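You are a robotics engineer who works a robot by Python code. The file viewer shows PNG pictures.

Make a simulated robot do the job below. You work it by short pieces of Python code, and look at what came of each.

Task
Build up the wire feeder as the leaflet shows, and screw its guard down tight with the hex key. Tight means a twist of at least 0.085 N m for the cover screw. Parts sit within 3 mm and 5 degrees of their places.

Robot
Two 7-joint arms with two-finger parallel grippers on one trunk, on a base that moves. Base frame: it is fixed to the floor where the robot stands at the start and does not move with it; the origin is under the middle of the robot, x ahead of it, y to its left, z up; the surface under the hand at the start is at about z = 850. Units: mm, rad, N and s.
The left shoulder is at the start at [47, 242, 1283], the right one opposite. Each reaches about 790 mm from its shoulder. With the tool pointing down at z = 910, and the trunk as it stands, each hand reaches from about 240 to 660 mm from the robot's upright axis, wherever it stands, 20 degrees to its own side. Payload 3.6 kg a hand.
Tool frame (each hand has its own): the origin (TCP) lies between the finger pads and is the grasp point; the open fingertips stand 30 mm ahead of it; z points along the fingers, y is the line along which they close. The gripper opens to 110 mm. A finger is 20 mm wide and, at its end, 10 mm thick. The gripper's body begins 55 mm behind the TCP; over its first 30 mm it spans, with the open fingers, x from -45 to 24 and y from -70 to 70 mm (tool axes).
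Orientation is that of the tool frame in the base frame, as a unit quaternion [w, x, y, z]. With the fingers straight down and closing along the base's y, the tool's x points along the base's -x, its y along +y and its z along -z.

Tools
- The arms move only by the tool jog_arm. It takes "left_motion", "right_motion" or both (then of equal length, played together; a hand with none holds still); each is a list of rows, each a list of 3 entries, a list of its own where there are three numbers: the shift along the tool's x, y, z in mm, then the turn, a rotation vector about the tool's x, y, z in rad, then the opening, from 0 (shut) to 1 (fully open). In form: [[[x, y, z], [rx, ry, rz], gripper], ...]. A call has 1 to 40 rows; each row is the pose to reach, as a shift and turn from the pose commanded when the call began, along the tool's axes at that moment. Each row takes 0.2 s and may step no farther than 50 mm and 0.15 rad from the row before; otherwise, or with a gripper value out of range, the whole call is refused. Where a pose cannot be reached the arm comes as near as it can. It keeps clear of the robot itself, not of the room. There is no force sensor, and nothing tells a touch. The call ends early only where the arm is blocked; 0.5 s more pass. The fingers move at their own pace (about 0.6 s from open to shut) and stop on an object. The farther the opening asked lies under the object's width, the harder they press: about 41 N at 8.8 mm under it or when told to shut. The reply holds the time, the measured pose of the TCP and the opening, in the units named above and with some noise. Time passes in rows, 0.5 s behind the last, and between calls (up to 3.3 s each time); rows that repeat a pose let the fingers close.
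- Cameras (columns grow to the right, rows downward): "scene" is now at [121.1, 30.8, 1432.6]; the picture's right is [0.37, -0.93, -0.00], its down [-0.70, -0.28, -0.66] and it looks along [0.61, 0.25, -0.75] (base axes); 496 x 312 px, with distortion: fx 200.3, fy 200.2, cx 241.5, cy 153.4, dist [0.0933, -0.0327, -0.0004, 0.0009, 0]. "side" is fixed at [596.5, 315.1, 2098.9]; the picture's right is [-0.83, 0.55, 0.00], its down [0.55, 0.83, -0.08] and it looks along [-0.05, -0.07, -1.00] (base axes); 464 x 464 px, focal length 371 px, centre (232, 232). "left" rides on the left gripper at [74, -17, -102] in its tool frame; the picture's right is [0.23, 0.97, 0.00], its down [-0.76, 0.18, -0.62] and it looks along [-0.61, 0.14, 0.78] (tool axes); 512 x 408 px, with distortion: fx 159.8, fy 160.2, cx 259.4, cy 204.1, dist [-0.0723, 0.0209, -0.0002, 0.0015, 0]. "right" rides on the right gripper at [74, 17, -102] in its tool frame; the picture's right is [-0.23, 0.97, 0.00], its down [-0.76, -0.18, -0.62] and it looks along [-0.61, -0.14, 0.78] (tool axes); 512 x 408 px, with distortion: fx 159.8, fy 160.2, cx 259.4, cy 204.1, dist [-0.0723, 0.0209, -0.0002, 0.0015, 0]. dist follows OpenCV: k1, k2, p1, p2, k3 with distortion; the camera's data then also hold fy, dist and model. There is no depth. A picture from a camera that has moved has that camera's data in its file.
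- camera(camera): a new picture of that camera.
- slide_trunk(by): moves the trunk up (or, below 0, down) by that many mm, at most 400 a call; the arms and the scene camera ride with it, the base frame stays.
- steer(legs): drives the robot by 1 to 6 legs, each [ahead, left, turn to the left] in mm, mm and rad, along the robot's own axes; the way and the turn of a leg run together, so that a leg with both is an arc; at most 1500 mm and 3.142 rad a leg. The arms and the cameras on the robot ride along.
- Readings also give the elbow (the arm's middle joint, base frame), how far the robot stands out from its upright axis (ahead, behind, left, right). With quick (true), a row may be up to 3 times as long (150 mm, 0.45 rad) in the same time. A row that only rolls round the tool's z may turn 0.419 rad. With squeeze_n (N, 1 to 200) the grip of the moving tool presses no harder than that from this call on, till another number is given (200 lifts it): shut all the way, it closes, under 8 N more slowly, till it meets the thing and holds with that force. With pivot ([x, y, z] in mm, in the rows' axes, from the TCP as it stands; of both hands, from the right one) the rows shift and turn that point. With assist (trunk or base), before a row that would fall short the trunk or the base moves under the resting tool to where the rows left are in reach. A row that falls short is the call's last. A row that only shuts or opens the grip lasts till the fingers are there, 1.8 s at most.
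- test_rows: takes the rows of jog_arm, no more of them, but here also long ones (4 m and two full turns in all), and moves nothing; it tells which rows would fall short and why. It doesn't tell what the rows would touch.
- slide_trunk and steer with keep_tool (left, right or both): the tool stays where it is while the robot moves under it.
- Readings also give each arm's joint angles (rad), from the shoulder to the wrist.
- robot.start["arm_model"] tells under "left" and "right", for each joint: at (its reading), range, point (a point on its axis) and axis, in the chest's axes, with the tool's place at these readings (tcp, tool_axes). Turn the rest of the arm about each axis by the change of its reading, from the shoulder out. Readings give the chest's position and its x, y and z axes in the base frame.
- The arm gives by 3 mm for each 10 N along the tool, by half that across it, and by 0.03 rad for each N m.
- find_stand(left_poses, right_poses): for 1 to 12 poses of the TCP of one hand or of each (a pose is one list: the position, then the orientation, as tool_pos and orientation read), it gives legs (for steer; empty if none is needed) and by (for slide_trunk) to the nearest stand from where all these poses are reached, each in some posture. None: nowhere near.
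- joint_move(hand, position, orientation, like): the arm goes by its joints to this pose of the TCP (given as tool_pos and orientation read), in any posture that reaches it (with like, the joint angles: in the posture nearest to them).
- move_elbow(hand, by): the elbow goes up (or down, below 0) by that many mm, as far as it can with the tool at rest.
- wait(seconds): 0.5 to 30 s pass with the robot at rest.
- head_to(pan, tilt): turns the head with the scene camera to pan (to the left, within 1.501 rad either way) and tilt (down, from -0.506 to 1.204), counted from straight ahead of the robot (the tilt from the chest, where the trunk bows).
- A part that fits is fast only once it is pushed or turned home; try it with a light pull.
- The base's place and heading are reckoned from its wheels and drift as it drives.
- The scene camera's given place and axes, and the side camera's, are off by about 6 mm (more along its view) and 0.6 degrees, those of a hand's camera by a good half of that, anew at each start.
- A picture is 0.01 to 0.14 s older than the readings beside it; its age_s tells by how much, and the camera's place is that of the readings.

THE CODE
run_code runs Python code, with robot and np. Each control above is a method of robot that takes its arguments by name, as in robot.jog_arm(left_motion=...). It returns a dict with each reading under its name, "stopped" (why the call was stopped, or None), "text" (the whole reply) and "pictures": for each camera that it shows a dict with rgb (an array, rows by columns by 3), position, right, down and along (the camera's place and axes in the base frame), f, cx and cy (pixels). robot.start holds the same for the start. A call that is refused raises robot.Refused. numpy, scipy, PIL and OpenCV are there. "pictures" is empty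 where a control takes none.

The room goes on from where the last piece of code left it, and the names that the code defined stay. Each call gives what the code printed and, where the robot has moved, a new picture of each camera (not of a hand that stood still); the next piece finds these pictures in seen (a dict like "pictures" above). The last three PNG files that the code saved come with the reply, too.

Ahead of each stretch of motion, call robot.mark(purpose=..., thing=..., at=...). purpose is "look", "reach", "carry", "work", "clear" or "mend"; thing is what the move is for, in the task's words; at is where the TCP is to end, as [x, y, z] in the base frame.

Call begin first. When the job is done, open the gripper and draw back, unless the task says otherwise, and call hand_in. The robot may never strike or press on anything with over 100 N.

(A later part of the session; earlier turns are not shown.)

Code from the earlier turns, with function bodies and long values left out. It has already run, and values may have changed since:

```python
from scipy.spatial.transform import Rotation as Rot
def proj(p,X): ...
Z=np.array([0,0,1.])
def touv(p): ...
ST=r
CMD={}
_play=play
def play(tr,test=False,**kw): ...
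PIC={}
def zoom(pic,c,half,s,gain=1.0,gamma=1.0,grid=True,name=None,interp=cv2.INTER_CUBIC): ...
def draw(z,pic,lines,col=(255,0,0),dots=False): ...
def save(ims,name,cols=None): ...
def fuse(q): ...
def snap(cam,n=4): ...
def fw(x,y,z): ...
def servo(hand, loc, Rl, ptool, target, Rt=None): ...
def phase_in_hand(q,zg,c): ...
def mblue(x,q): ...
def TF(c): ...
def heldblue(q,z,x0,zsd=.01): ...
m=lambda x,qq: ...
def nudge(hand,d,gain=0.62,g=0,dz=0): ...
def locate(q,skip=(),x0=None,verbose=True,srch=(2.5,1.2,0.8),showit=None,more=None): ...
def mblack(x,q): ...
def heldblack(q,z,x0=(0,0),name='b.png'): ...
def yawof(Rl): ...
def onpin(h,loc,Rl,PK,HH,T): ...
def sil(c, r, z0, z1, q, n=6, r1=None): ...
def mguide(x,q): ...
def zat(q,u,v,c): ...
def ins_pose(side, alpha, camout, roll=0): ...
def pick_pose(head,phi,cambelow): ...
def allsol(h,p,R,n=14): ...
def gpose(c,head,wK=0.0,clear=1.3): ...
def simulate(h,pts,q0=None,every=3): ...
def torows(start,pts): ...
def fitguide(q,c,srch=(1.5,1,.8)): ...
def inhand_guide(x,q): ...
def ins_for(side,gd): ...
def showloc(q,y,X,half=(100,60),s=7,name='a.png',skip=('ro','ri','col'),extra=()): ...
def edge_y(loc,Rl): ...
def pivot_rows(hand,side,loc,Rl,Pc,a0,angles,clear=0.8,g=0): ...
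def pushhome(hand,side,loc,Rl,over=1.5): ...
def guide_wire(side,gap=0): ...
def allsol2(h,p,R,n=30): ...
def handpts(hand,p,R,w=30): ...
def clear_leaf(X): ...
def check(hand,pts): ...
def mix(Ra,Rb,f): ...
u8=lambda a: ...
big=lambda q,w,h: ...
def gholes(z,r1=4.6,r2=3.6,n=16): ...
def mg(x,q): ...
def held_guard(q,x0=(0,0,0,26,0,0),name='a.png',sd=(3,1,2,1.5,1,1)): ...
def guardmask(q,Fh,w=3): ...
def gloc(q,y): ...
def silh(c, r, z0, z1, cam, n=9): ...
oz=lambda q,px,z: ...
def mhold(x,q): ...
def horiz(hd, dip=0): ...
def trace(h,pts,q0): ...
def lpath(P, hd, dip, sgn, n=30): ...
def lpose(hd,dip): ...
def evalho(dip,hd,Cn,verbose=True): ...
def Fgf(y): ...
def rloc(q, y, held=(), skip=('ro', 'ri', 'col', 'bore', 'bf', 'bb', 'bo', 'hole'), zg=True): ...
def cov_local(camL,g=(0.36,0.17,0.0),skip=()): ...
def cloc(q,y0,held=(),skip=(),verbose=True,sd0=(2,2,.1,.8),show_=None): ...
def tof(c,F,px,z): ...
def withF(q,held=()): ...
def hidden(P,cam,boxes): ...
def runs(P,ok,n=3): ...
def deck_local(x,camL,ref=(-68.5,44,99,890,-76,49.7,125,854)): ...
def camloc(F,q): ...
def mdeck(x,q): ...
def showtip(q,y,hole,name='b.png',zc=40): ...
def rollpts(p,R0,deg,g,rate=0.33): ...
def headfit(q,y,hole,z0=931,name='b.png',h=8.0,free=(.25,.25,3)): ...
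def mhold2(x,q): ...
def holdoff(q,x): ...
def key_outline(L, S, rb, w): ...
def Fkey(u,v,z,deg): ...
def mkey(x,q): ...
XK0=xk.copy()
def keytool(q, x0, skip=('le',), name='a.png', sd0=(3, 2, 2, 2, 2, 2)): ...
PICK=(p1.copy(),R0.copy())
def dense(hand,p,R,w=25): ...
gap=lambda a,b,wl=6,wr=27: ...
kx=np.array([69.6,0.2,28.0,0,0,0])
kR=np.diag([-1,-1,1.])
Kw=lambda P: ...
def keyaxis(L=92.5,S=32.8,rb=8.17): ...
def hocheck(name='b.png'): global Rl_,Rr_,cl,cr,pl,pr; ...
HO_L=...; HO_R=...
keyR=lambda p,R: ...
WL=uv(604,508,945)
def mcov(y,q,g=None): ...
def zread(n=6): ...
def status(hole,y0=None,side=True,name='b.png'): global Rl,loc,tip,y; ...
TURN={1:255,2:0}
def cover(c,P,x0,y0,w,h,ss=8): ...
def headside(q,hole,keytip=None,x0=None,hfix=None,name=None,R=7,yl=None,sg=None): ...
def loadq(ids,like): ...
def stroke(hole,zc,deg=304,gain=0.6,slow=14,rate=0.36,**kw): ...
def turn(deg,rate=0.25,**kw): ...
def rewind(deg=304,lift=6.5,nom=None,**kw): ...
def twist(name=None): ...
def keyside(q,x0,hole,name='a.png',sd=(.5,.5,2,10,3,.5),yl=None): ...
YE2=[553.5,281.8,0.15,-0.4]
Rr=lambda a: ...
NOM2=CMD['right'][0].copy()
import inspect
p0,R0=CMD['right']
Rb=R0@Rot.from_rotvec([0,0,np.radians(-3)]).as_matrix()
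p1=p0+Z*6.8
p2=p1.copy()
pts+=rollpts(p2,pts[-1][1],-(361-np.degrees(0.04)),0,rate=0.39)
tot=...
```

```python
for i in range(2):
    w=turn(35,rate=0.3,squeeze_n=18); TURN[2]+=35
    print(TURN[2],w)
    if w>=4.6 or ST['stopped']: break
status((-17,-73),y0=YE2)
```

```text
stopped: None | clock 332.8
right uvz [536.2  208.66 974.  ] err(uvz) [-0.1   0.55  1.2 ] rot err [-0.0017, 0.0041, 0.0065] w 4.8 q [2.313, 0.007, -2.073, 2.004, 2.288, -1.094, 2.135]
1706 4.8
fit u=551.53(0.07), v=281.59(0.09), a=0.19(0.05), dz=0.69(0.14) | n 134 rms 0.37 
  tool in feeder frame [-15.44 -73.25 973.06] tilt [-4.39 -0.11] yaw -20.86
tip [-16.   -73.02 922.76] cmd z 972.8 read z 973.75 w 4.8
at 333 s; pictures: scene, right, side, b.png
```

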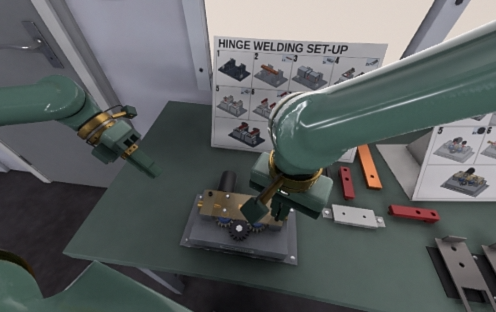

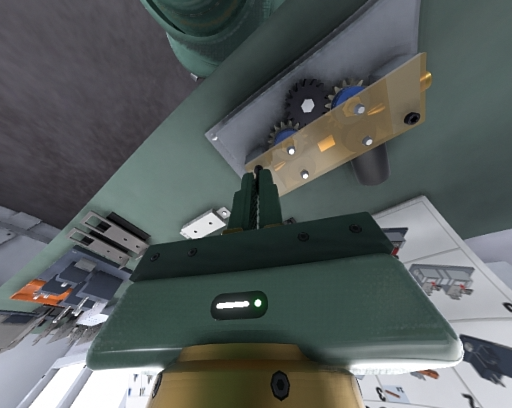

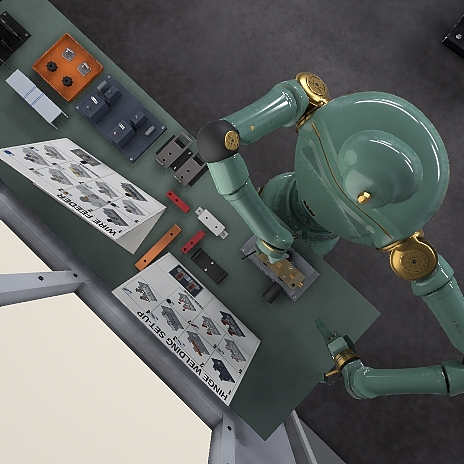

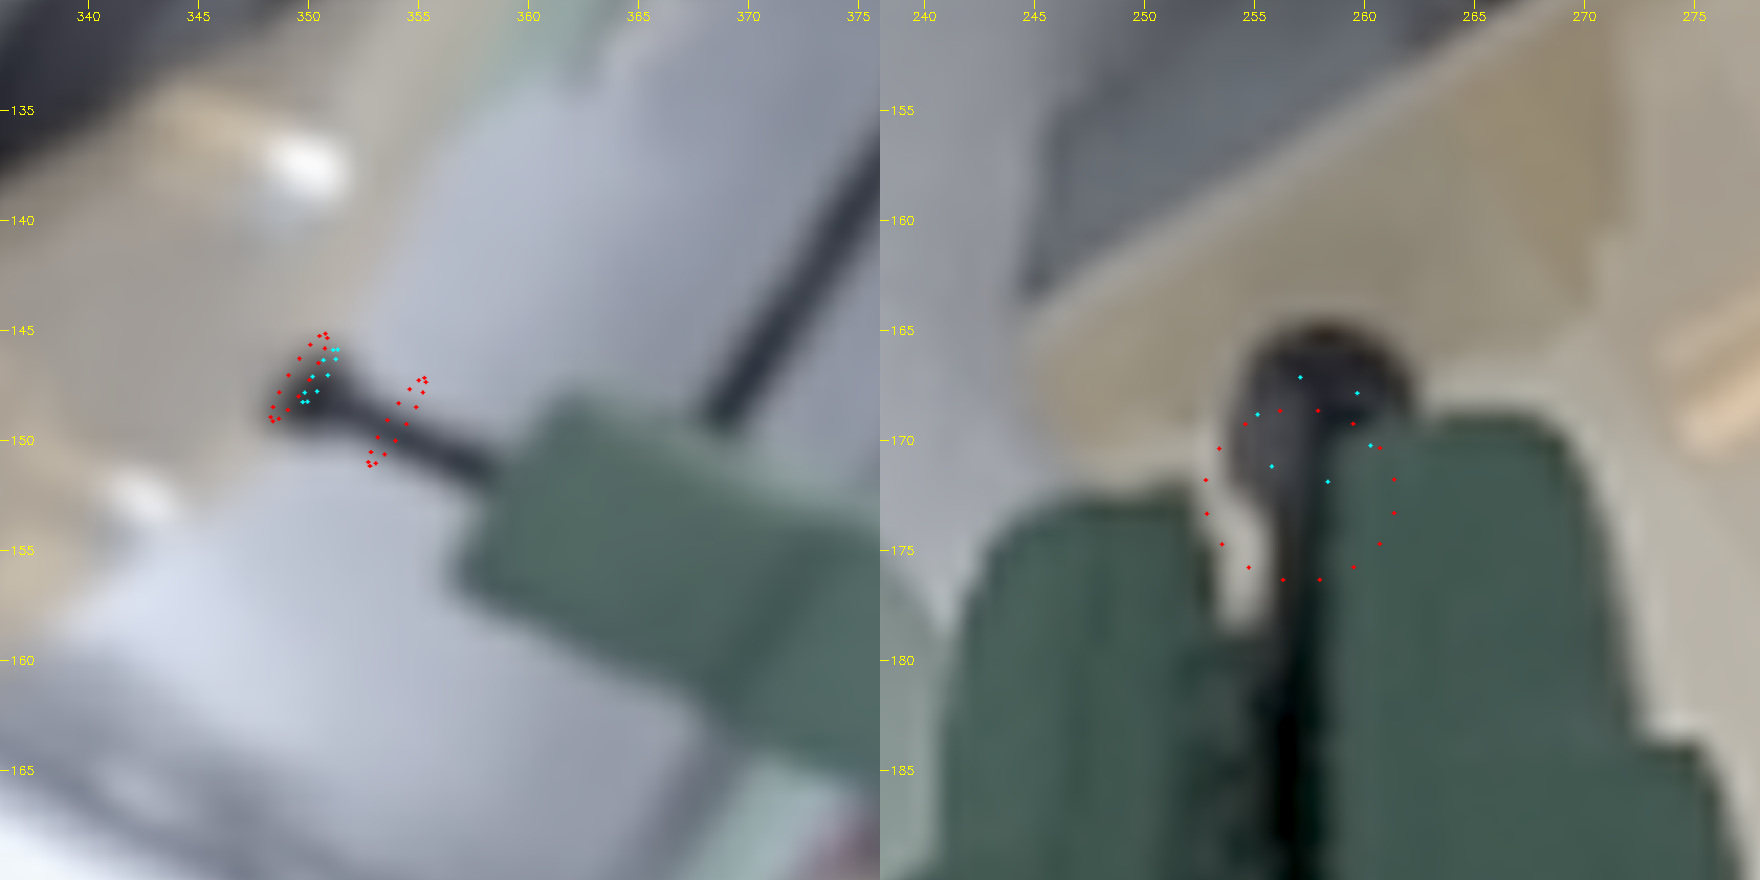

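```python
for i in range(2):
    w=turn(15,rate=0.25,squeeze_n=18); TURN[2]+=15
    print(TURN[2],w)
    if w>=5.8 or ST['stopped']: break
status((-17,-73),y0=YE2); twist()
```

```text
stopped: None | clock 333.7
right uvz [536.07 209.   974.  ] err(uvz) [-0.23  0.89  1.2 ] rot err [-0.0059, 0.0012, 0.0056] w 5.0 q [2.365, -0.03, -2.117, 2.0, 2.328, -1.028, 2.34]
1721 5.0
stopped: None | clock 334.7
right uvz [536.19 209.07 974.  ] err(uvz) [-0.11  0.97  1.2 ] rot err [-0.0012, 0.0025, 0.0037] w 5.7 q [2.416, -0.061, -2.159, 2.0, 2.375, -0.958, 2.536]
1736 5.7
fit u=553.00(0.06), v=281.48(0.07), a=0.20(0.05), dz=0.69(0.14) | n 104 rms 0.23 
  tool in feeder frame [-16.91 -73.14 973.61] tilt [-3.07 -1.18] yaw -50.9
tip [-17.24 -72.83 923.31] cmd z 972.8 read z 974.3 w 5.7
at 335 s; pictures: scene, right, side, b.png, a.png
```

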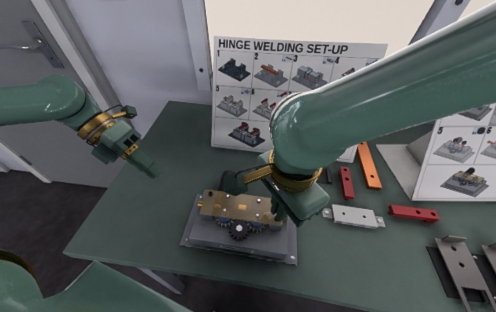

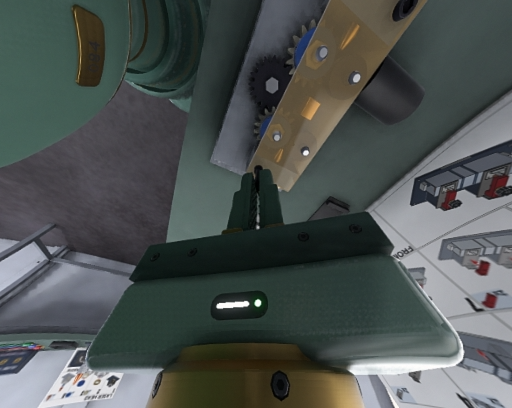

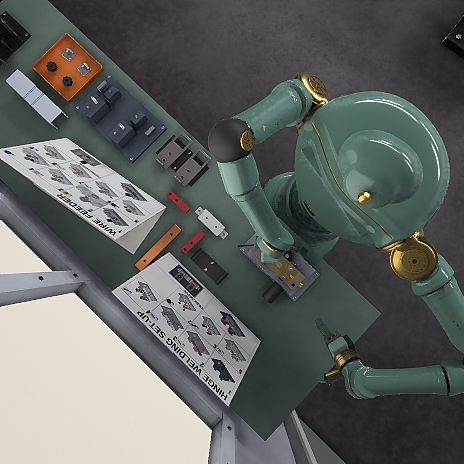

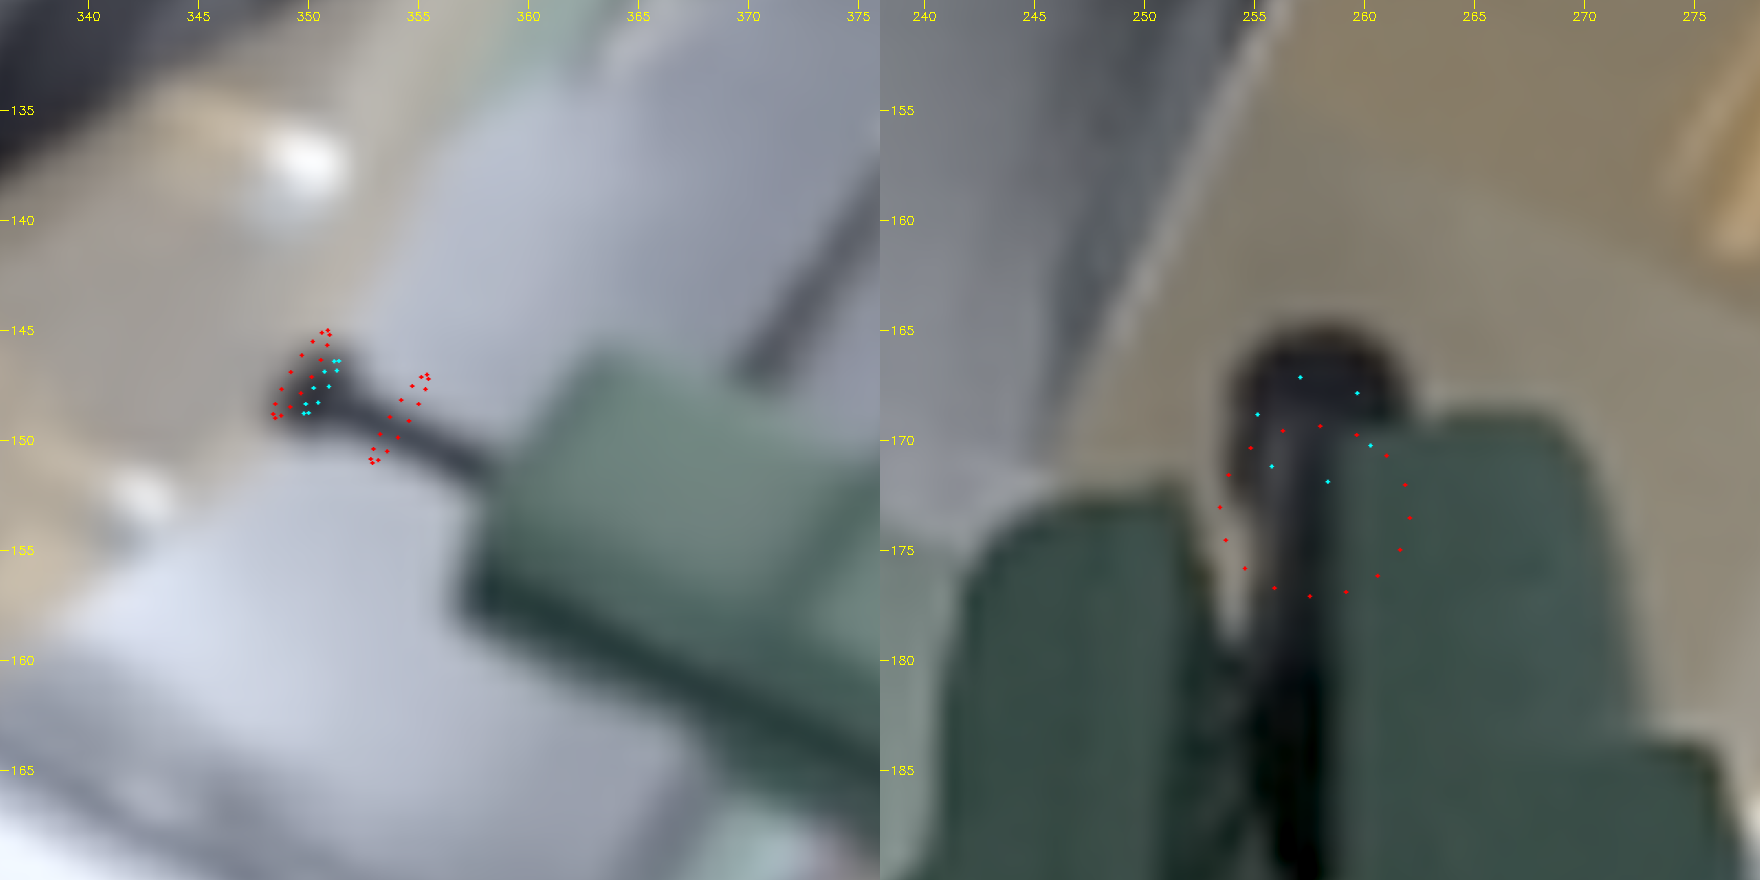

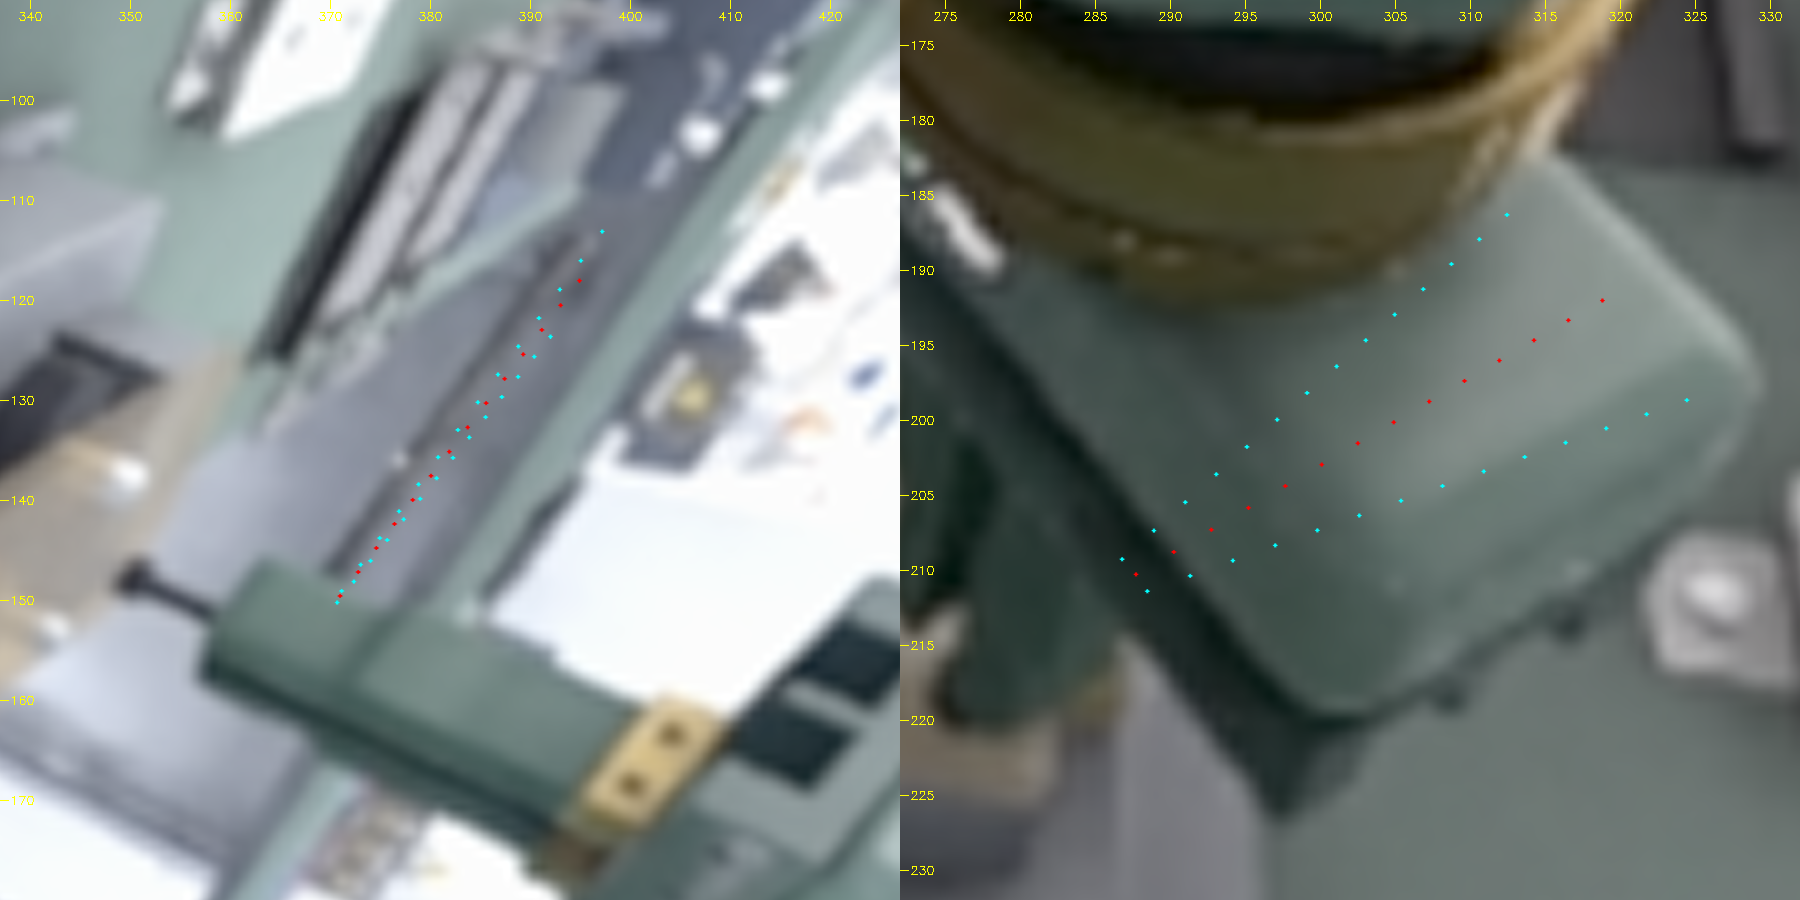

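```python
w=turn(7,rate=0.25,squeeze_n=18); TURN[2]+=7
print(TURN[2],w)
status((-17,-73),y0=YE2)
# the long arm's heading from the overhead camera
q=snap('side'); p,R=fuse(PIC['right'])['ftool']
ln=lambda a:(np.c_[-np.linspace(50,92.5,8)*np.cos(a),np.linspace(50,92.5,8)*np.sin(a),np.full(8,17.5)])@R.T+p
z=zoom(q,proj(q,ln(0)[3])[0],(24,24),18,gamma=.7); z0=z.copy() if hasattr(z,'copy') else None
draw(z,q,[ln(0)],dots=True); draw(z,q,[ln(np.radians(10)),ln(np.radians(-10))],dots=True,col=(0,255,255)); save([z],'a.png')
```

```text
stopped: None | clock 335.7
right uvz [535.95 208.92 974.  ] err(uvz) [-0.35  0.81  1.2 ] rot err [-0.0018, 0.0008, 0.0062] w 5.6 q [2.442, -0.077, -2.18, 2.004, 2.393, -0.922, 2.627]
1743 5.6
fit u=553.25(0.04), v=281.51(0.07), a=0.23(0.05), dz=-0.26(0.12) | n 100 rms 0.15 
  tool in feeder frame [-17.2  -73.33 973.92] tilt [-0.82 -1.07] yaw -57.85
tip [-17.37 -72.99 923.62] cmd z 972.8 read z 973.66 w 5.6
at 336 s; pictures: scene, right, side, b.png, a.png
```

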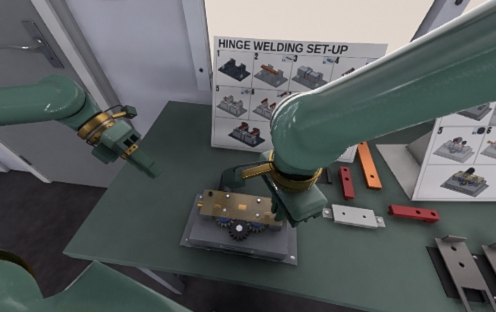

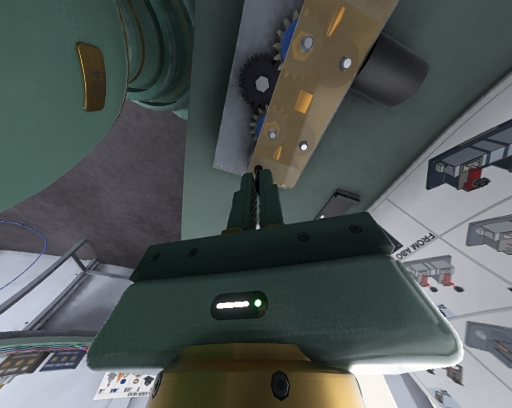

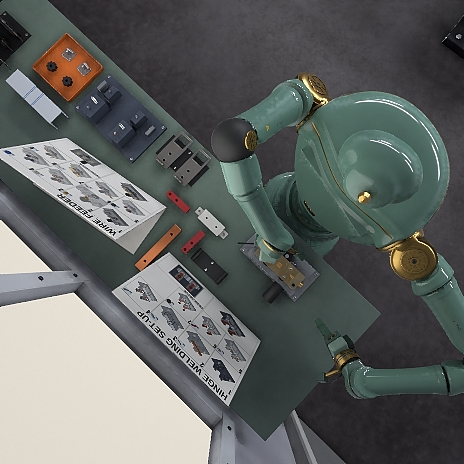

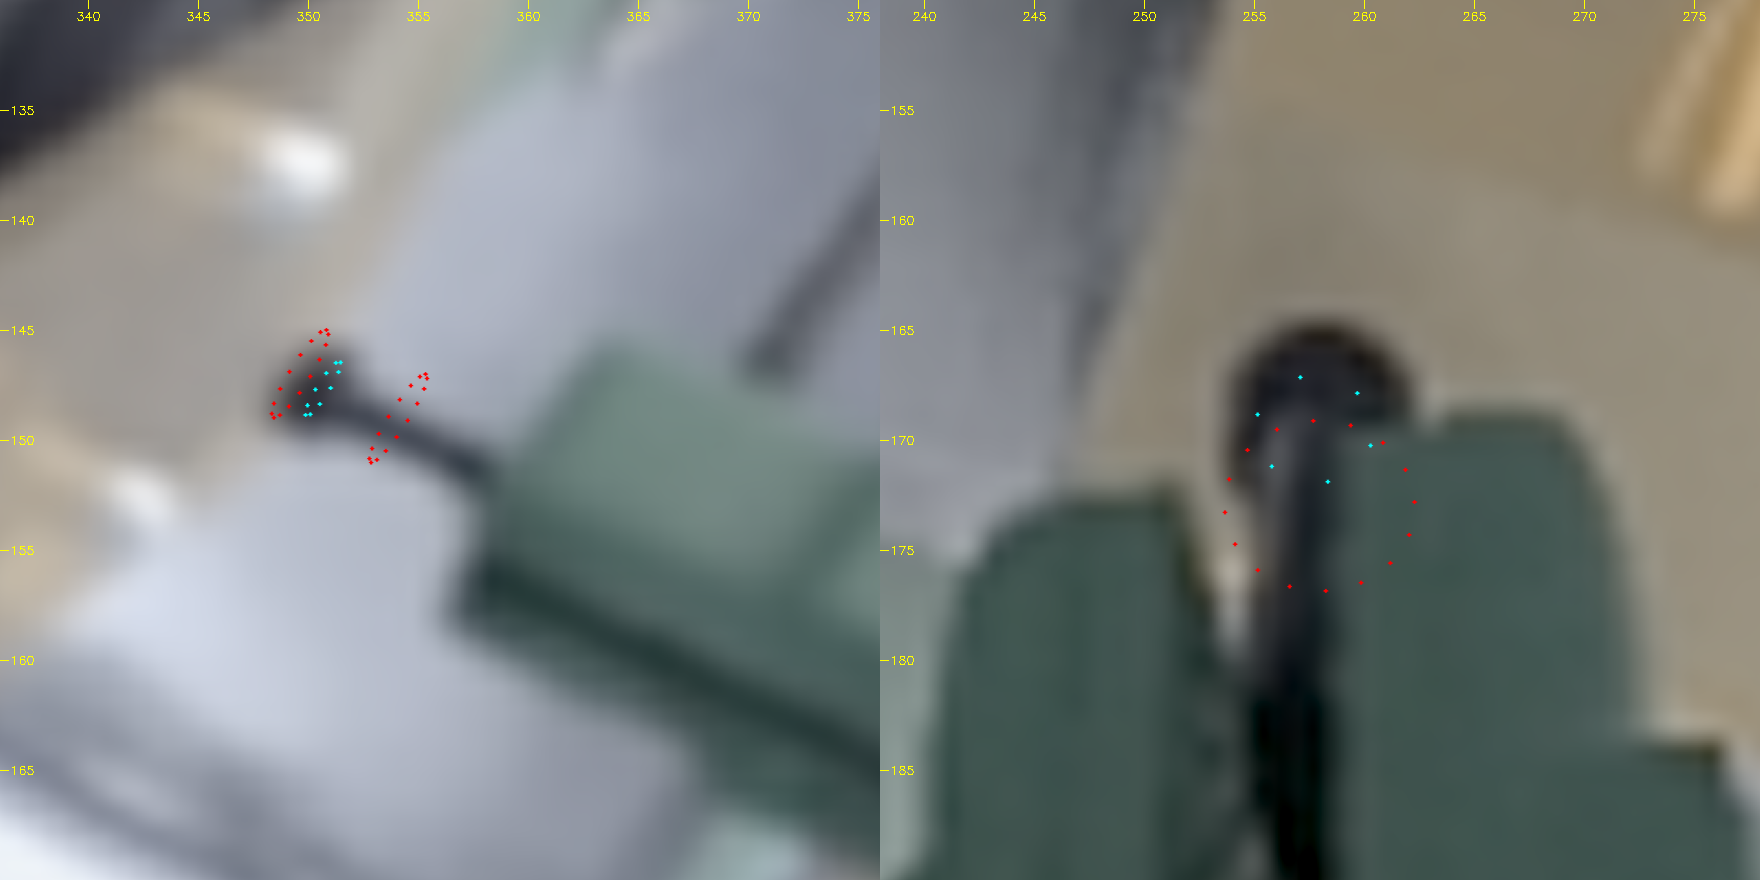

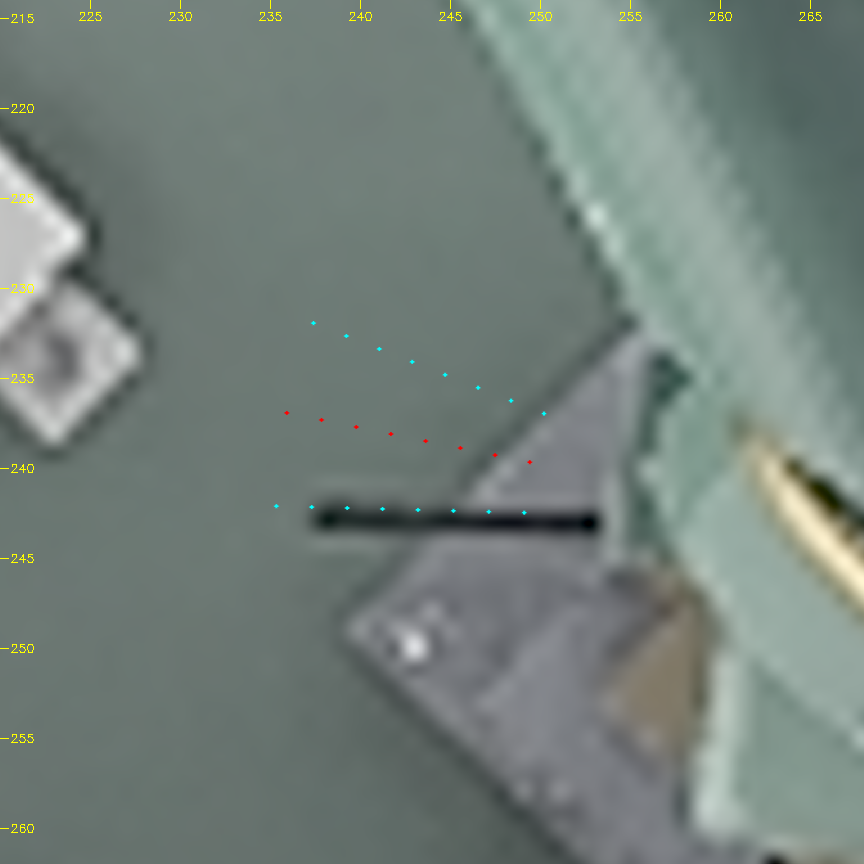

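```python
p0,R0=CMD['right']
r=play({'right':[(p0,R0,0)]*2},squeeze_n=27)
def twside(name='a.png'):
    q=snap('side'); p,R=fuse(PIC['right'])['ftool']
    ln=lambda a:(np.c_[-np.linspace(50,92.5,8)*np.cos(a),np.linspace(50,92.5,8)*np.sin(a),np.full(8,17.5)])@R.T+p
    z=zoom(q,proj(q,ln(0)[3])[0],(24,24),18,gamma=.7)
    draw(z,q,[ln(0)],dots=True); draw(z,q,[ln(np.radians(10)),ln(np.radians(-10))],dots=True,col=(0,255,255)); save([z],name)
twside(); status((-17,-73),y0=YE2)
```

```text
stopped: None | clock 336.1
right uvz [535.93 208.82 974.  ] err(uvz) [-0.37  0.72  1.2 ] rot err [-0.0011, 0.0026, 0.0018] w 5.5 q [2.442, -0.077, -2.18, 2.0, 2.398, -0.925, 2.627]
fit u=553.50(0.04), v=282.28(0.08), a=0.14(0.05), dz=-0.10(0.12) | n 100 rms 0.14 
  tool in feeder frame [-17.25 -73.49 973.84] tilt [-2.98 -1.3 ] yaw -58.02
tip [-17.53 -73.16 923.54] cmd z 972.8 read z 973.74 w 5.5
at 336 s; pictures: scene, side, a.png, b.png
```

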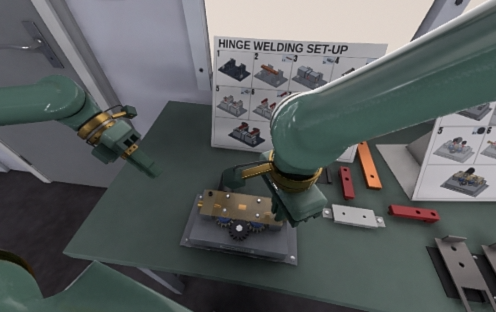

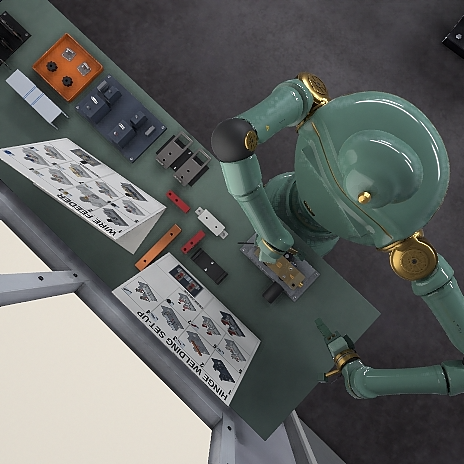

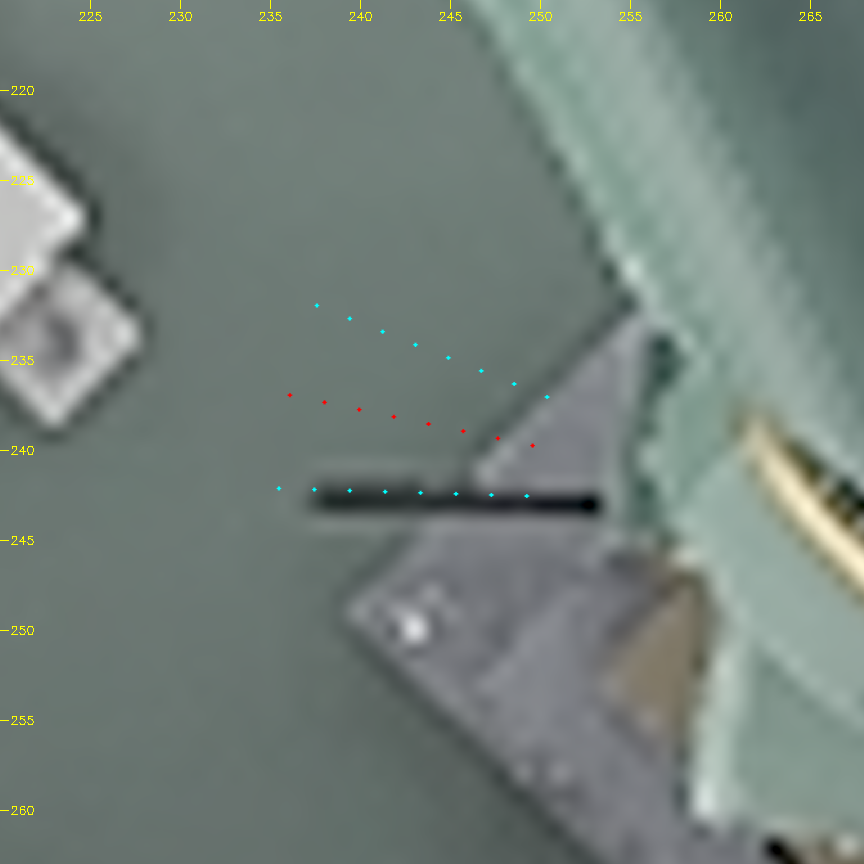

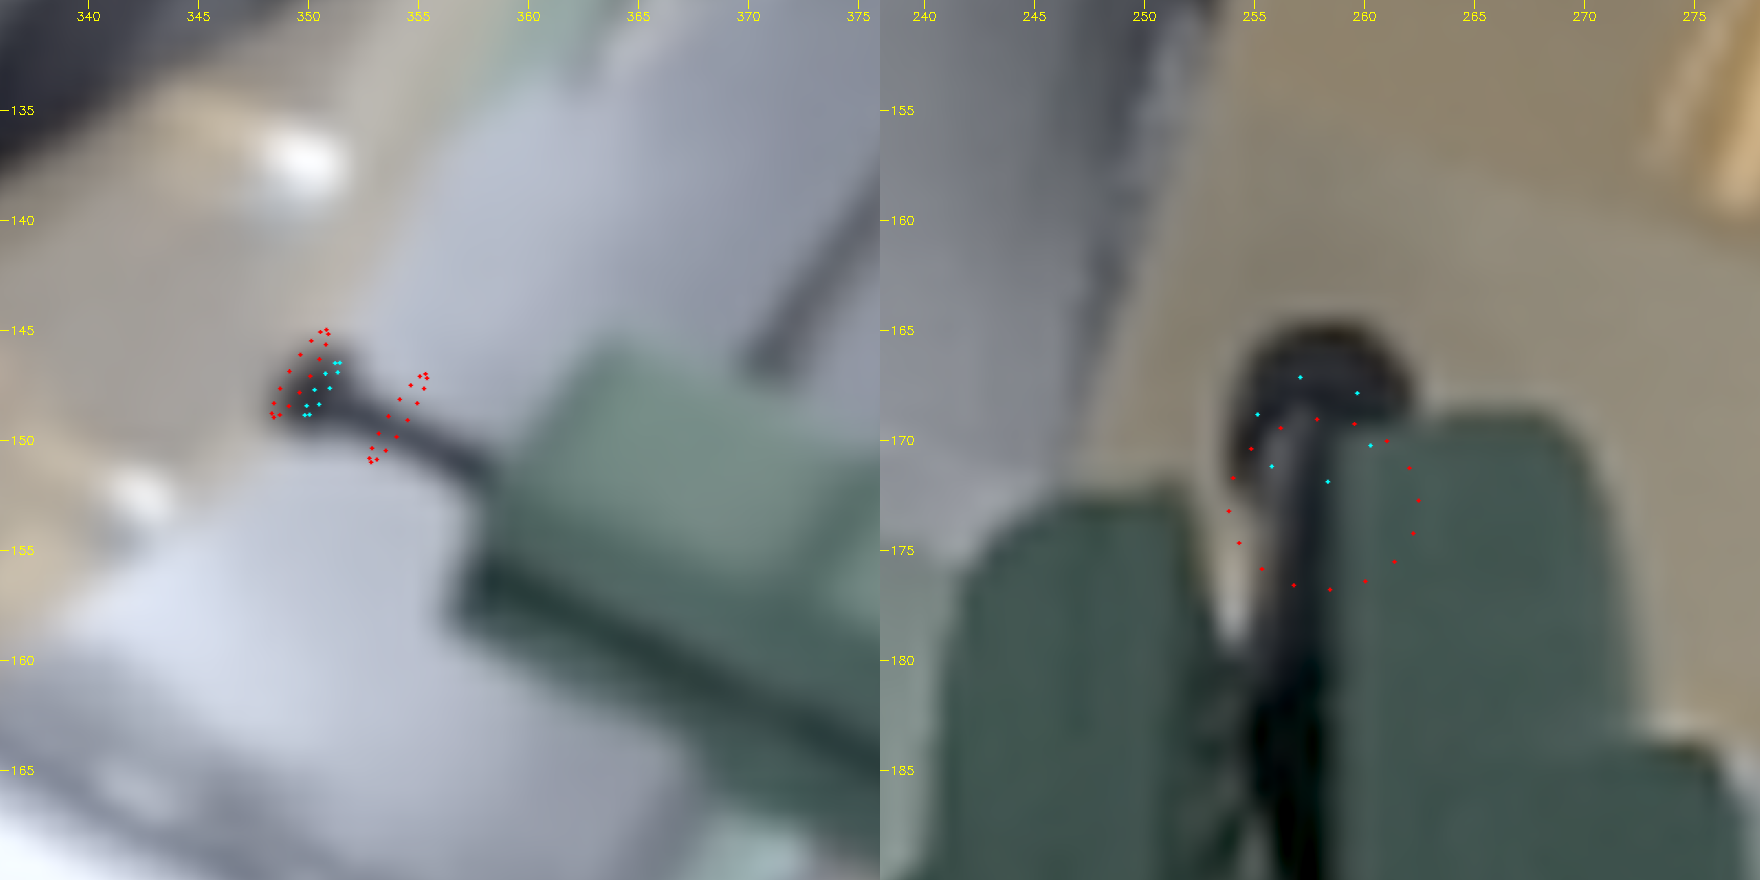

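```python
p0,R0=CMD['right']
robot.mark(purpose="clear",thing="hex key out of the right cover screw",at=[float(v) for v in p0+Z*10])
r=play({'right':rollpts(p0,R0,-14,0,rate=0.15)},squeeze_n=35)
twside(); status((-17,-73),y0=YE2)
```

```text
stopped: None | clock 337.0
right uvz [536.2  208.66 973.9 ] err(uvz) [-0.1   0.55  1.1 ] rot err [0.0025, 0.0014, -0.0052] w 4.2 q [2.395, -0.045, -2.142, 2.002, 2.349, -0.984, 2.456]
fit u=553.31(0.05), v=282.91(0.07), a=0.32(0.05), dz=-0.45(0.12) | n 127 rms 0.22 
  tool in feeder frame [-16.85 -73.88 973.66] tilt [-1.17  1.47] yaw -44.59
tip [-17.12 -73.45 923.36] cmd z 972.8 read z 973.21 w 4.2
at 337 s; pictures: scene, right, side, a.png, b.png
```

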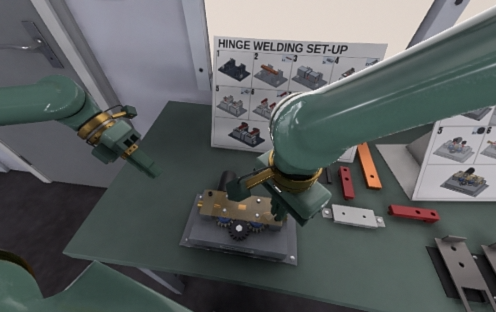

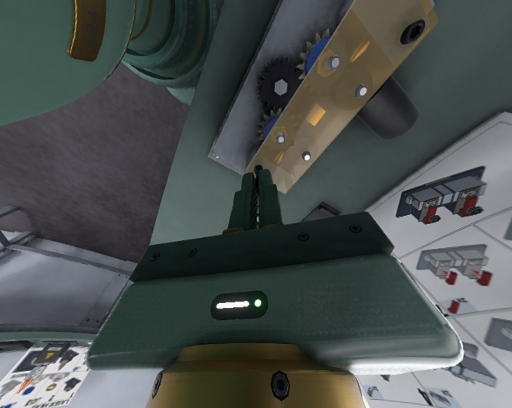

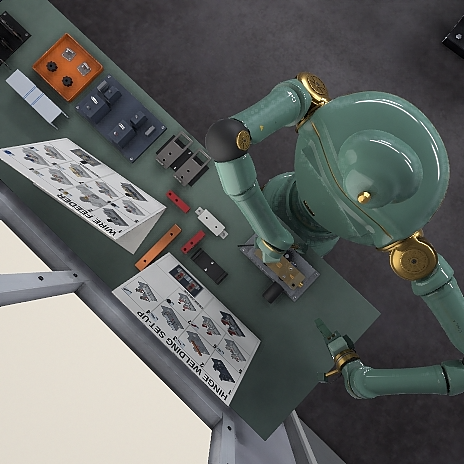

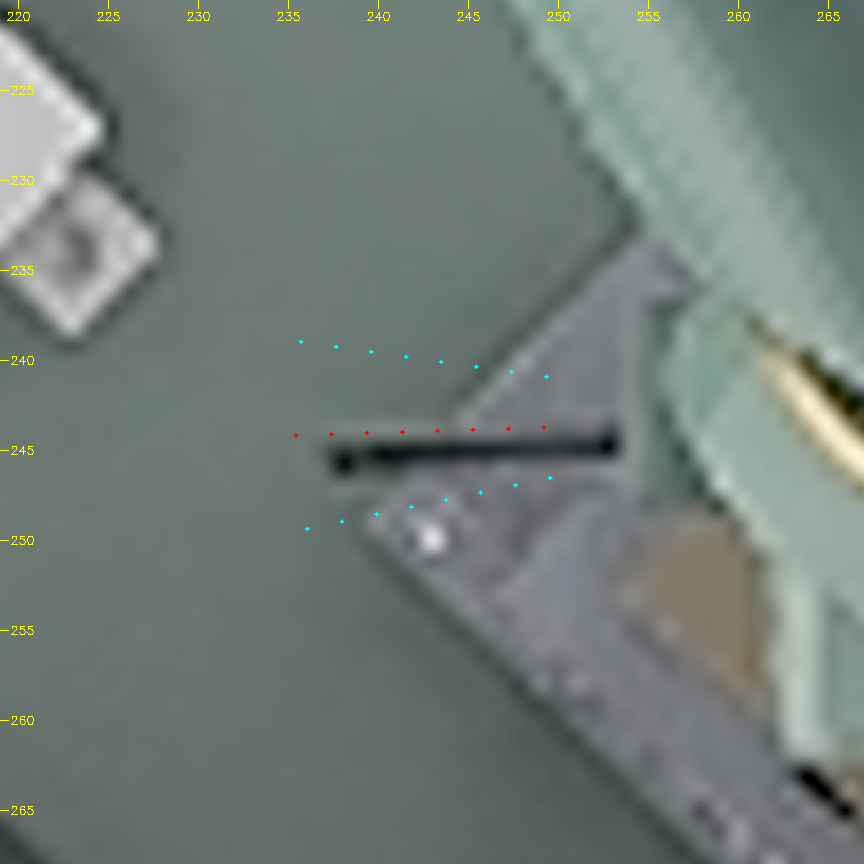

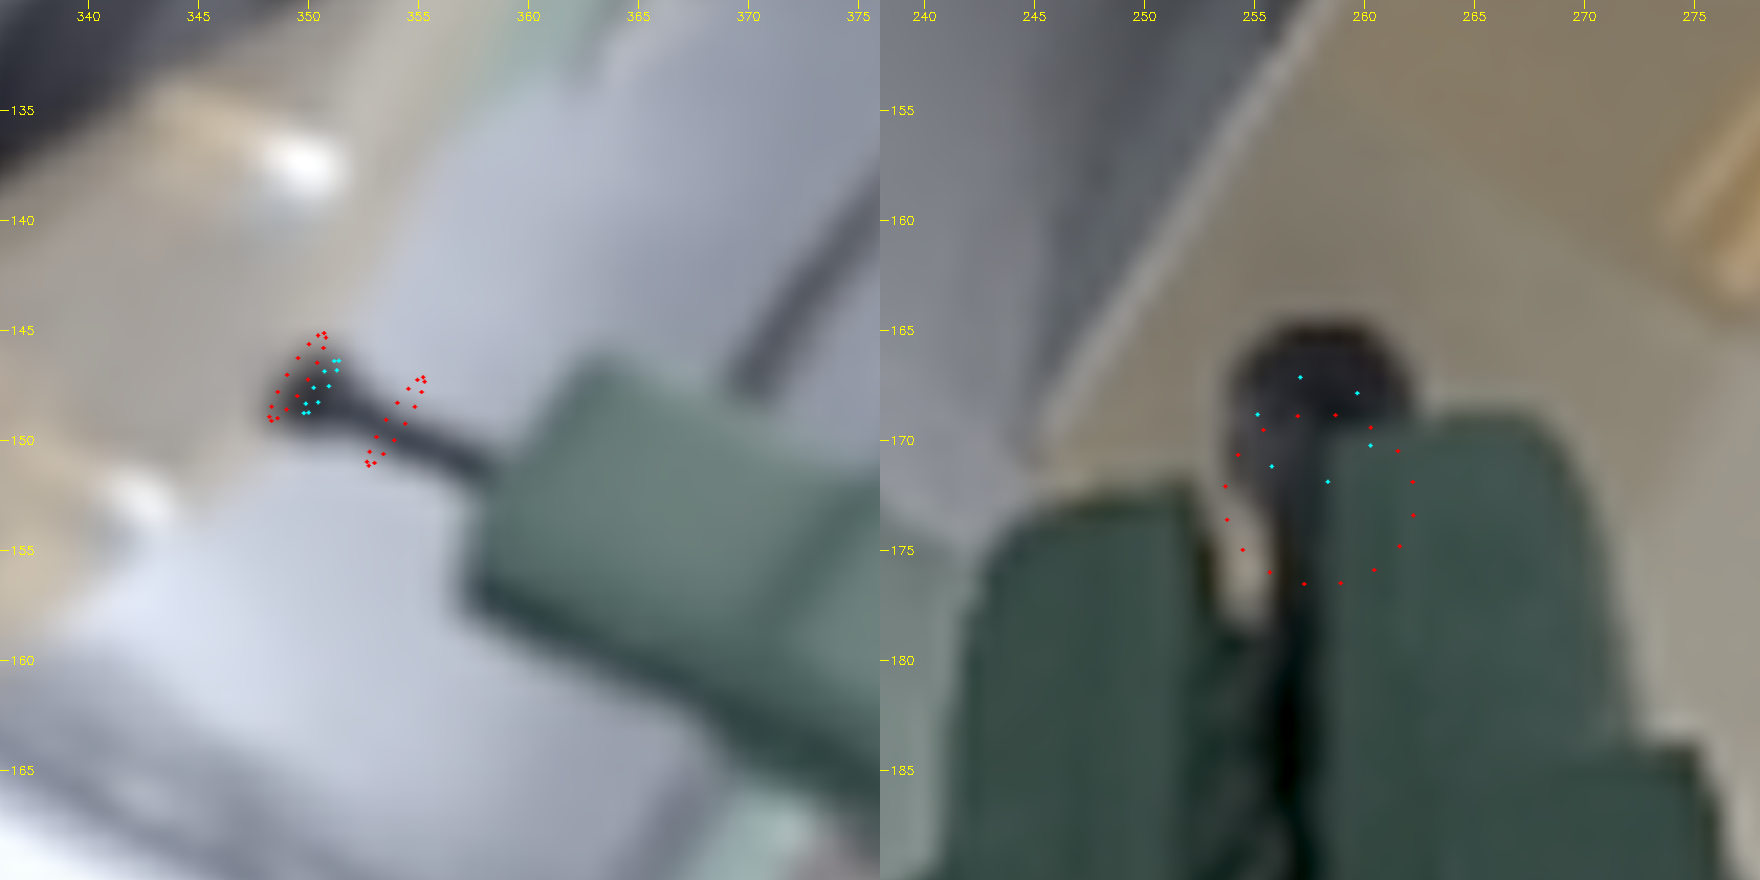

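```python
p0,R0=CMD['right']
r=play({'right':[(p0+Z*d,R0,0) for d in(1.5,4,8,14)]})
status((-17,-73),y0=YE2)
print(HO_L,HO_R,touv(HO_L[0]),touv(HO_R[0]),kx,kR,WL,PICK,XK0)
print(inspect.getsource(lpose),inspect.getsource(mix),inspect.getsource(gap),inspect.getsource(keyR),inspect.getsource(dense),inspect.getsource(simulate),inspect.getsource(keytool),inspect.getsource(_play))
```

```text
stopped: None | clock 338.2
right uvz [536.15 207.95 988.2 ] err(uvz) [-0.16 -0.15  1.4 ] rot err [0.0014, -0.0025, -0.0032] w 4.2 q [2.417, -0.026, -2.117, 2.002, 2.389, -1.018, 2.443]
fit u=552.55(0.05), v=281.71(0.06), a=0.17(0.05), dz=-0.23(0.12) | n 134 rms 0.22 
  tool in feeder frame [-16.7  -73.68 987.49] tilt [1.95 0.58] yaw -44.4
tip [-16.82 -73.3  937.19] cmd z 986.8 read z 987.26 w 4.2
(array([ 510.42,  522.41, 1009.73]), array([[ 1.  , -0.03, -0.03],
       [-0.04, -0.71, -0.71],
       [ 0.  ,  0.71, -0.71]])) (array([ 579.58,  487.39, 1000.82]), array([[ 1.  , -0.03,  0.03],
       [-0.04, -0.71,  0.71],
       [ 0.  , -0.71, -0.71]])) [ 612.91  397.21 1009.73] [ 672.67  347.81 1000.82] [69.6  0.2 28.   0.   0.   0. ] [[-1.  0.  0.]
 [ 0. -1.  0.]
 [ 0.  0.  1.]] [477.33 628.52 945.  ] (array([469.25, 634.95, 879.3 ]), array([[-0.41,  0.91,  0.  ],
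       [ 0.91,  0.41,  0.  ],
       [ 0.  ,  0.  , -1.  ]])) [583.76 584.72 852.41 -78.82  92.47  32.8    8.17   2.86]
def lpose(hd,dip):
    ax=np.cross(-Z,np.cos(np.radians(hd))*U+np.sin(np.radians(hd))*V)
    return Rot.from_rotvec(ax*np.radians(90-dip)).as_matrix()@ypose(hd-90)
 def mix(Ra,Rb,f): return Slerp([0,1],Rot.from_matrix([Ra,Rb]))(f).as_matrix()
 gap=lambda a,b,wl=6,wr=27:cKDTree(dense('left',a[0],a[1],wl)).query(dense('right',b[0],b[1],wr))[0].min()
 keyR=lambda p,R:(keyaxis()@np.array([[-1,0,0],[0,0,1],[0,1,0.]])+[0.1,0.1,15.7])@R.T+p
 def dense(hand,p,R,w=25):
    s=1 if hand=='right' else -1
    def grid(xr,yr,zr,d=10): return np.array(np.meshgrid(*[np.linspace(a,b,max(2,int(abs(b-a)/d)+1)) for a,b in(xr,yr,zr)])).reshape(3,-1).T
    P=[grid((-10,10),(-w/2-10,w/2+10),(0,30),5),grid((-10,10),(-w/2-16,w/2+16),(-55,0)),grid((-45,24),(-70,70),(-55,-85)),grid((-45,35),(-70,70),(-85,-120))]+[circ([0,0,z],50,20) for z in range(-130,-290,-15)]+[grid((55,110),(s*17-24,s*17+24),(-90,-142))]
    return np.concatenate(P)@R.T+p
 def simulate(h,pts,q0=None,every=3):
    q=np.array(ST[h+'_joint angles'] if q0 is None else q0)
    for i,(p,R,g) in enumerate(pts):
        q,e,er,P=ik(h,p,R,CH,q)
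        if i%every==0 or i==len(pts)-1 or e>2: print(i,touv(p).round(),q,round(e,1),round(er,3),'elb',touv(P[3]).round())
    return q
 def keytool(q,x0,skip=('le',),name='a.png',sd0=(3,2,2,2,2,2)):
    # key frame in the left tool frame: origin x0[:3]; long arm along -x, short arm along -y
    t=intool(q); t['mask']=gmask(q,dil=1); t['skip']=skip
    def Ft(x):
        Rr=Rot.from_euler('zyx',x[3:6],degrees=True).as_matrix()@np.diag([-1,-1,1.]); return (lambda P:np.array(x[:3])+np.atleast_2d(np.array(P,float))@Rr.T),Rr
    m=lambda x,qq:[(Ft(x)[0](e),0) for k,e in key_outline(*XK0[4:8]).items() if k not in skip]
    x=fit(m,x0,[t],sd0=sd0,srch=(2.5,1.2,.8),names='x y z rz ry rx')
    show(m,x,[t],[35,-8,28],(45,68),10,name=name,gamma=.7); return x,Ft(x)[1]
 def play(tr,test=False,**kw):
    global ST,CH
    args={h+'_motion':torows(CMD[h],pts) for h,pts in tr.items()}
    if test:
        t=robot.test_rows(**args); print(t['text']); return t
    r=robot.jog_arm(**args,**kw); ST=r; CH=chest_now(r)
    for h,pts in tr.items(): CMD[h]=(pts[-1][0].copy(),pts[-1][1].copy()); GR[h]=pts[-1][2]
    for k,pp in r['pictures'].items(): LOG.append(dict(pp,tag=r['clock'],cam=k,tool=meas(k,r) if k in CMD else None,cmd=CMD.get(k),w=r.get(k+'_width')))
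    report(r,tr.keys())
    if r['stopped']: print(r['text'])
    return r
at 338 s; pictures: scene, right, side, b.png
```

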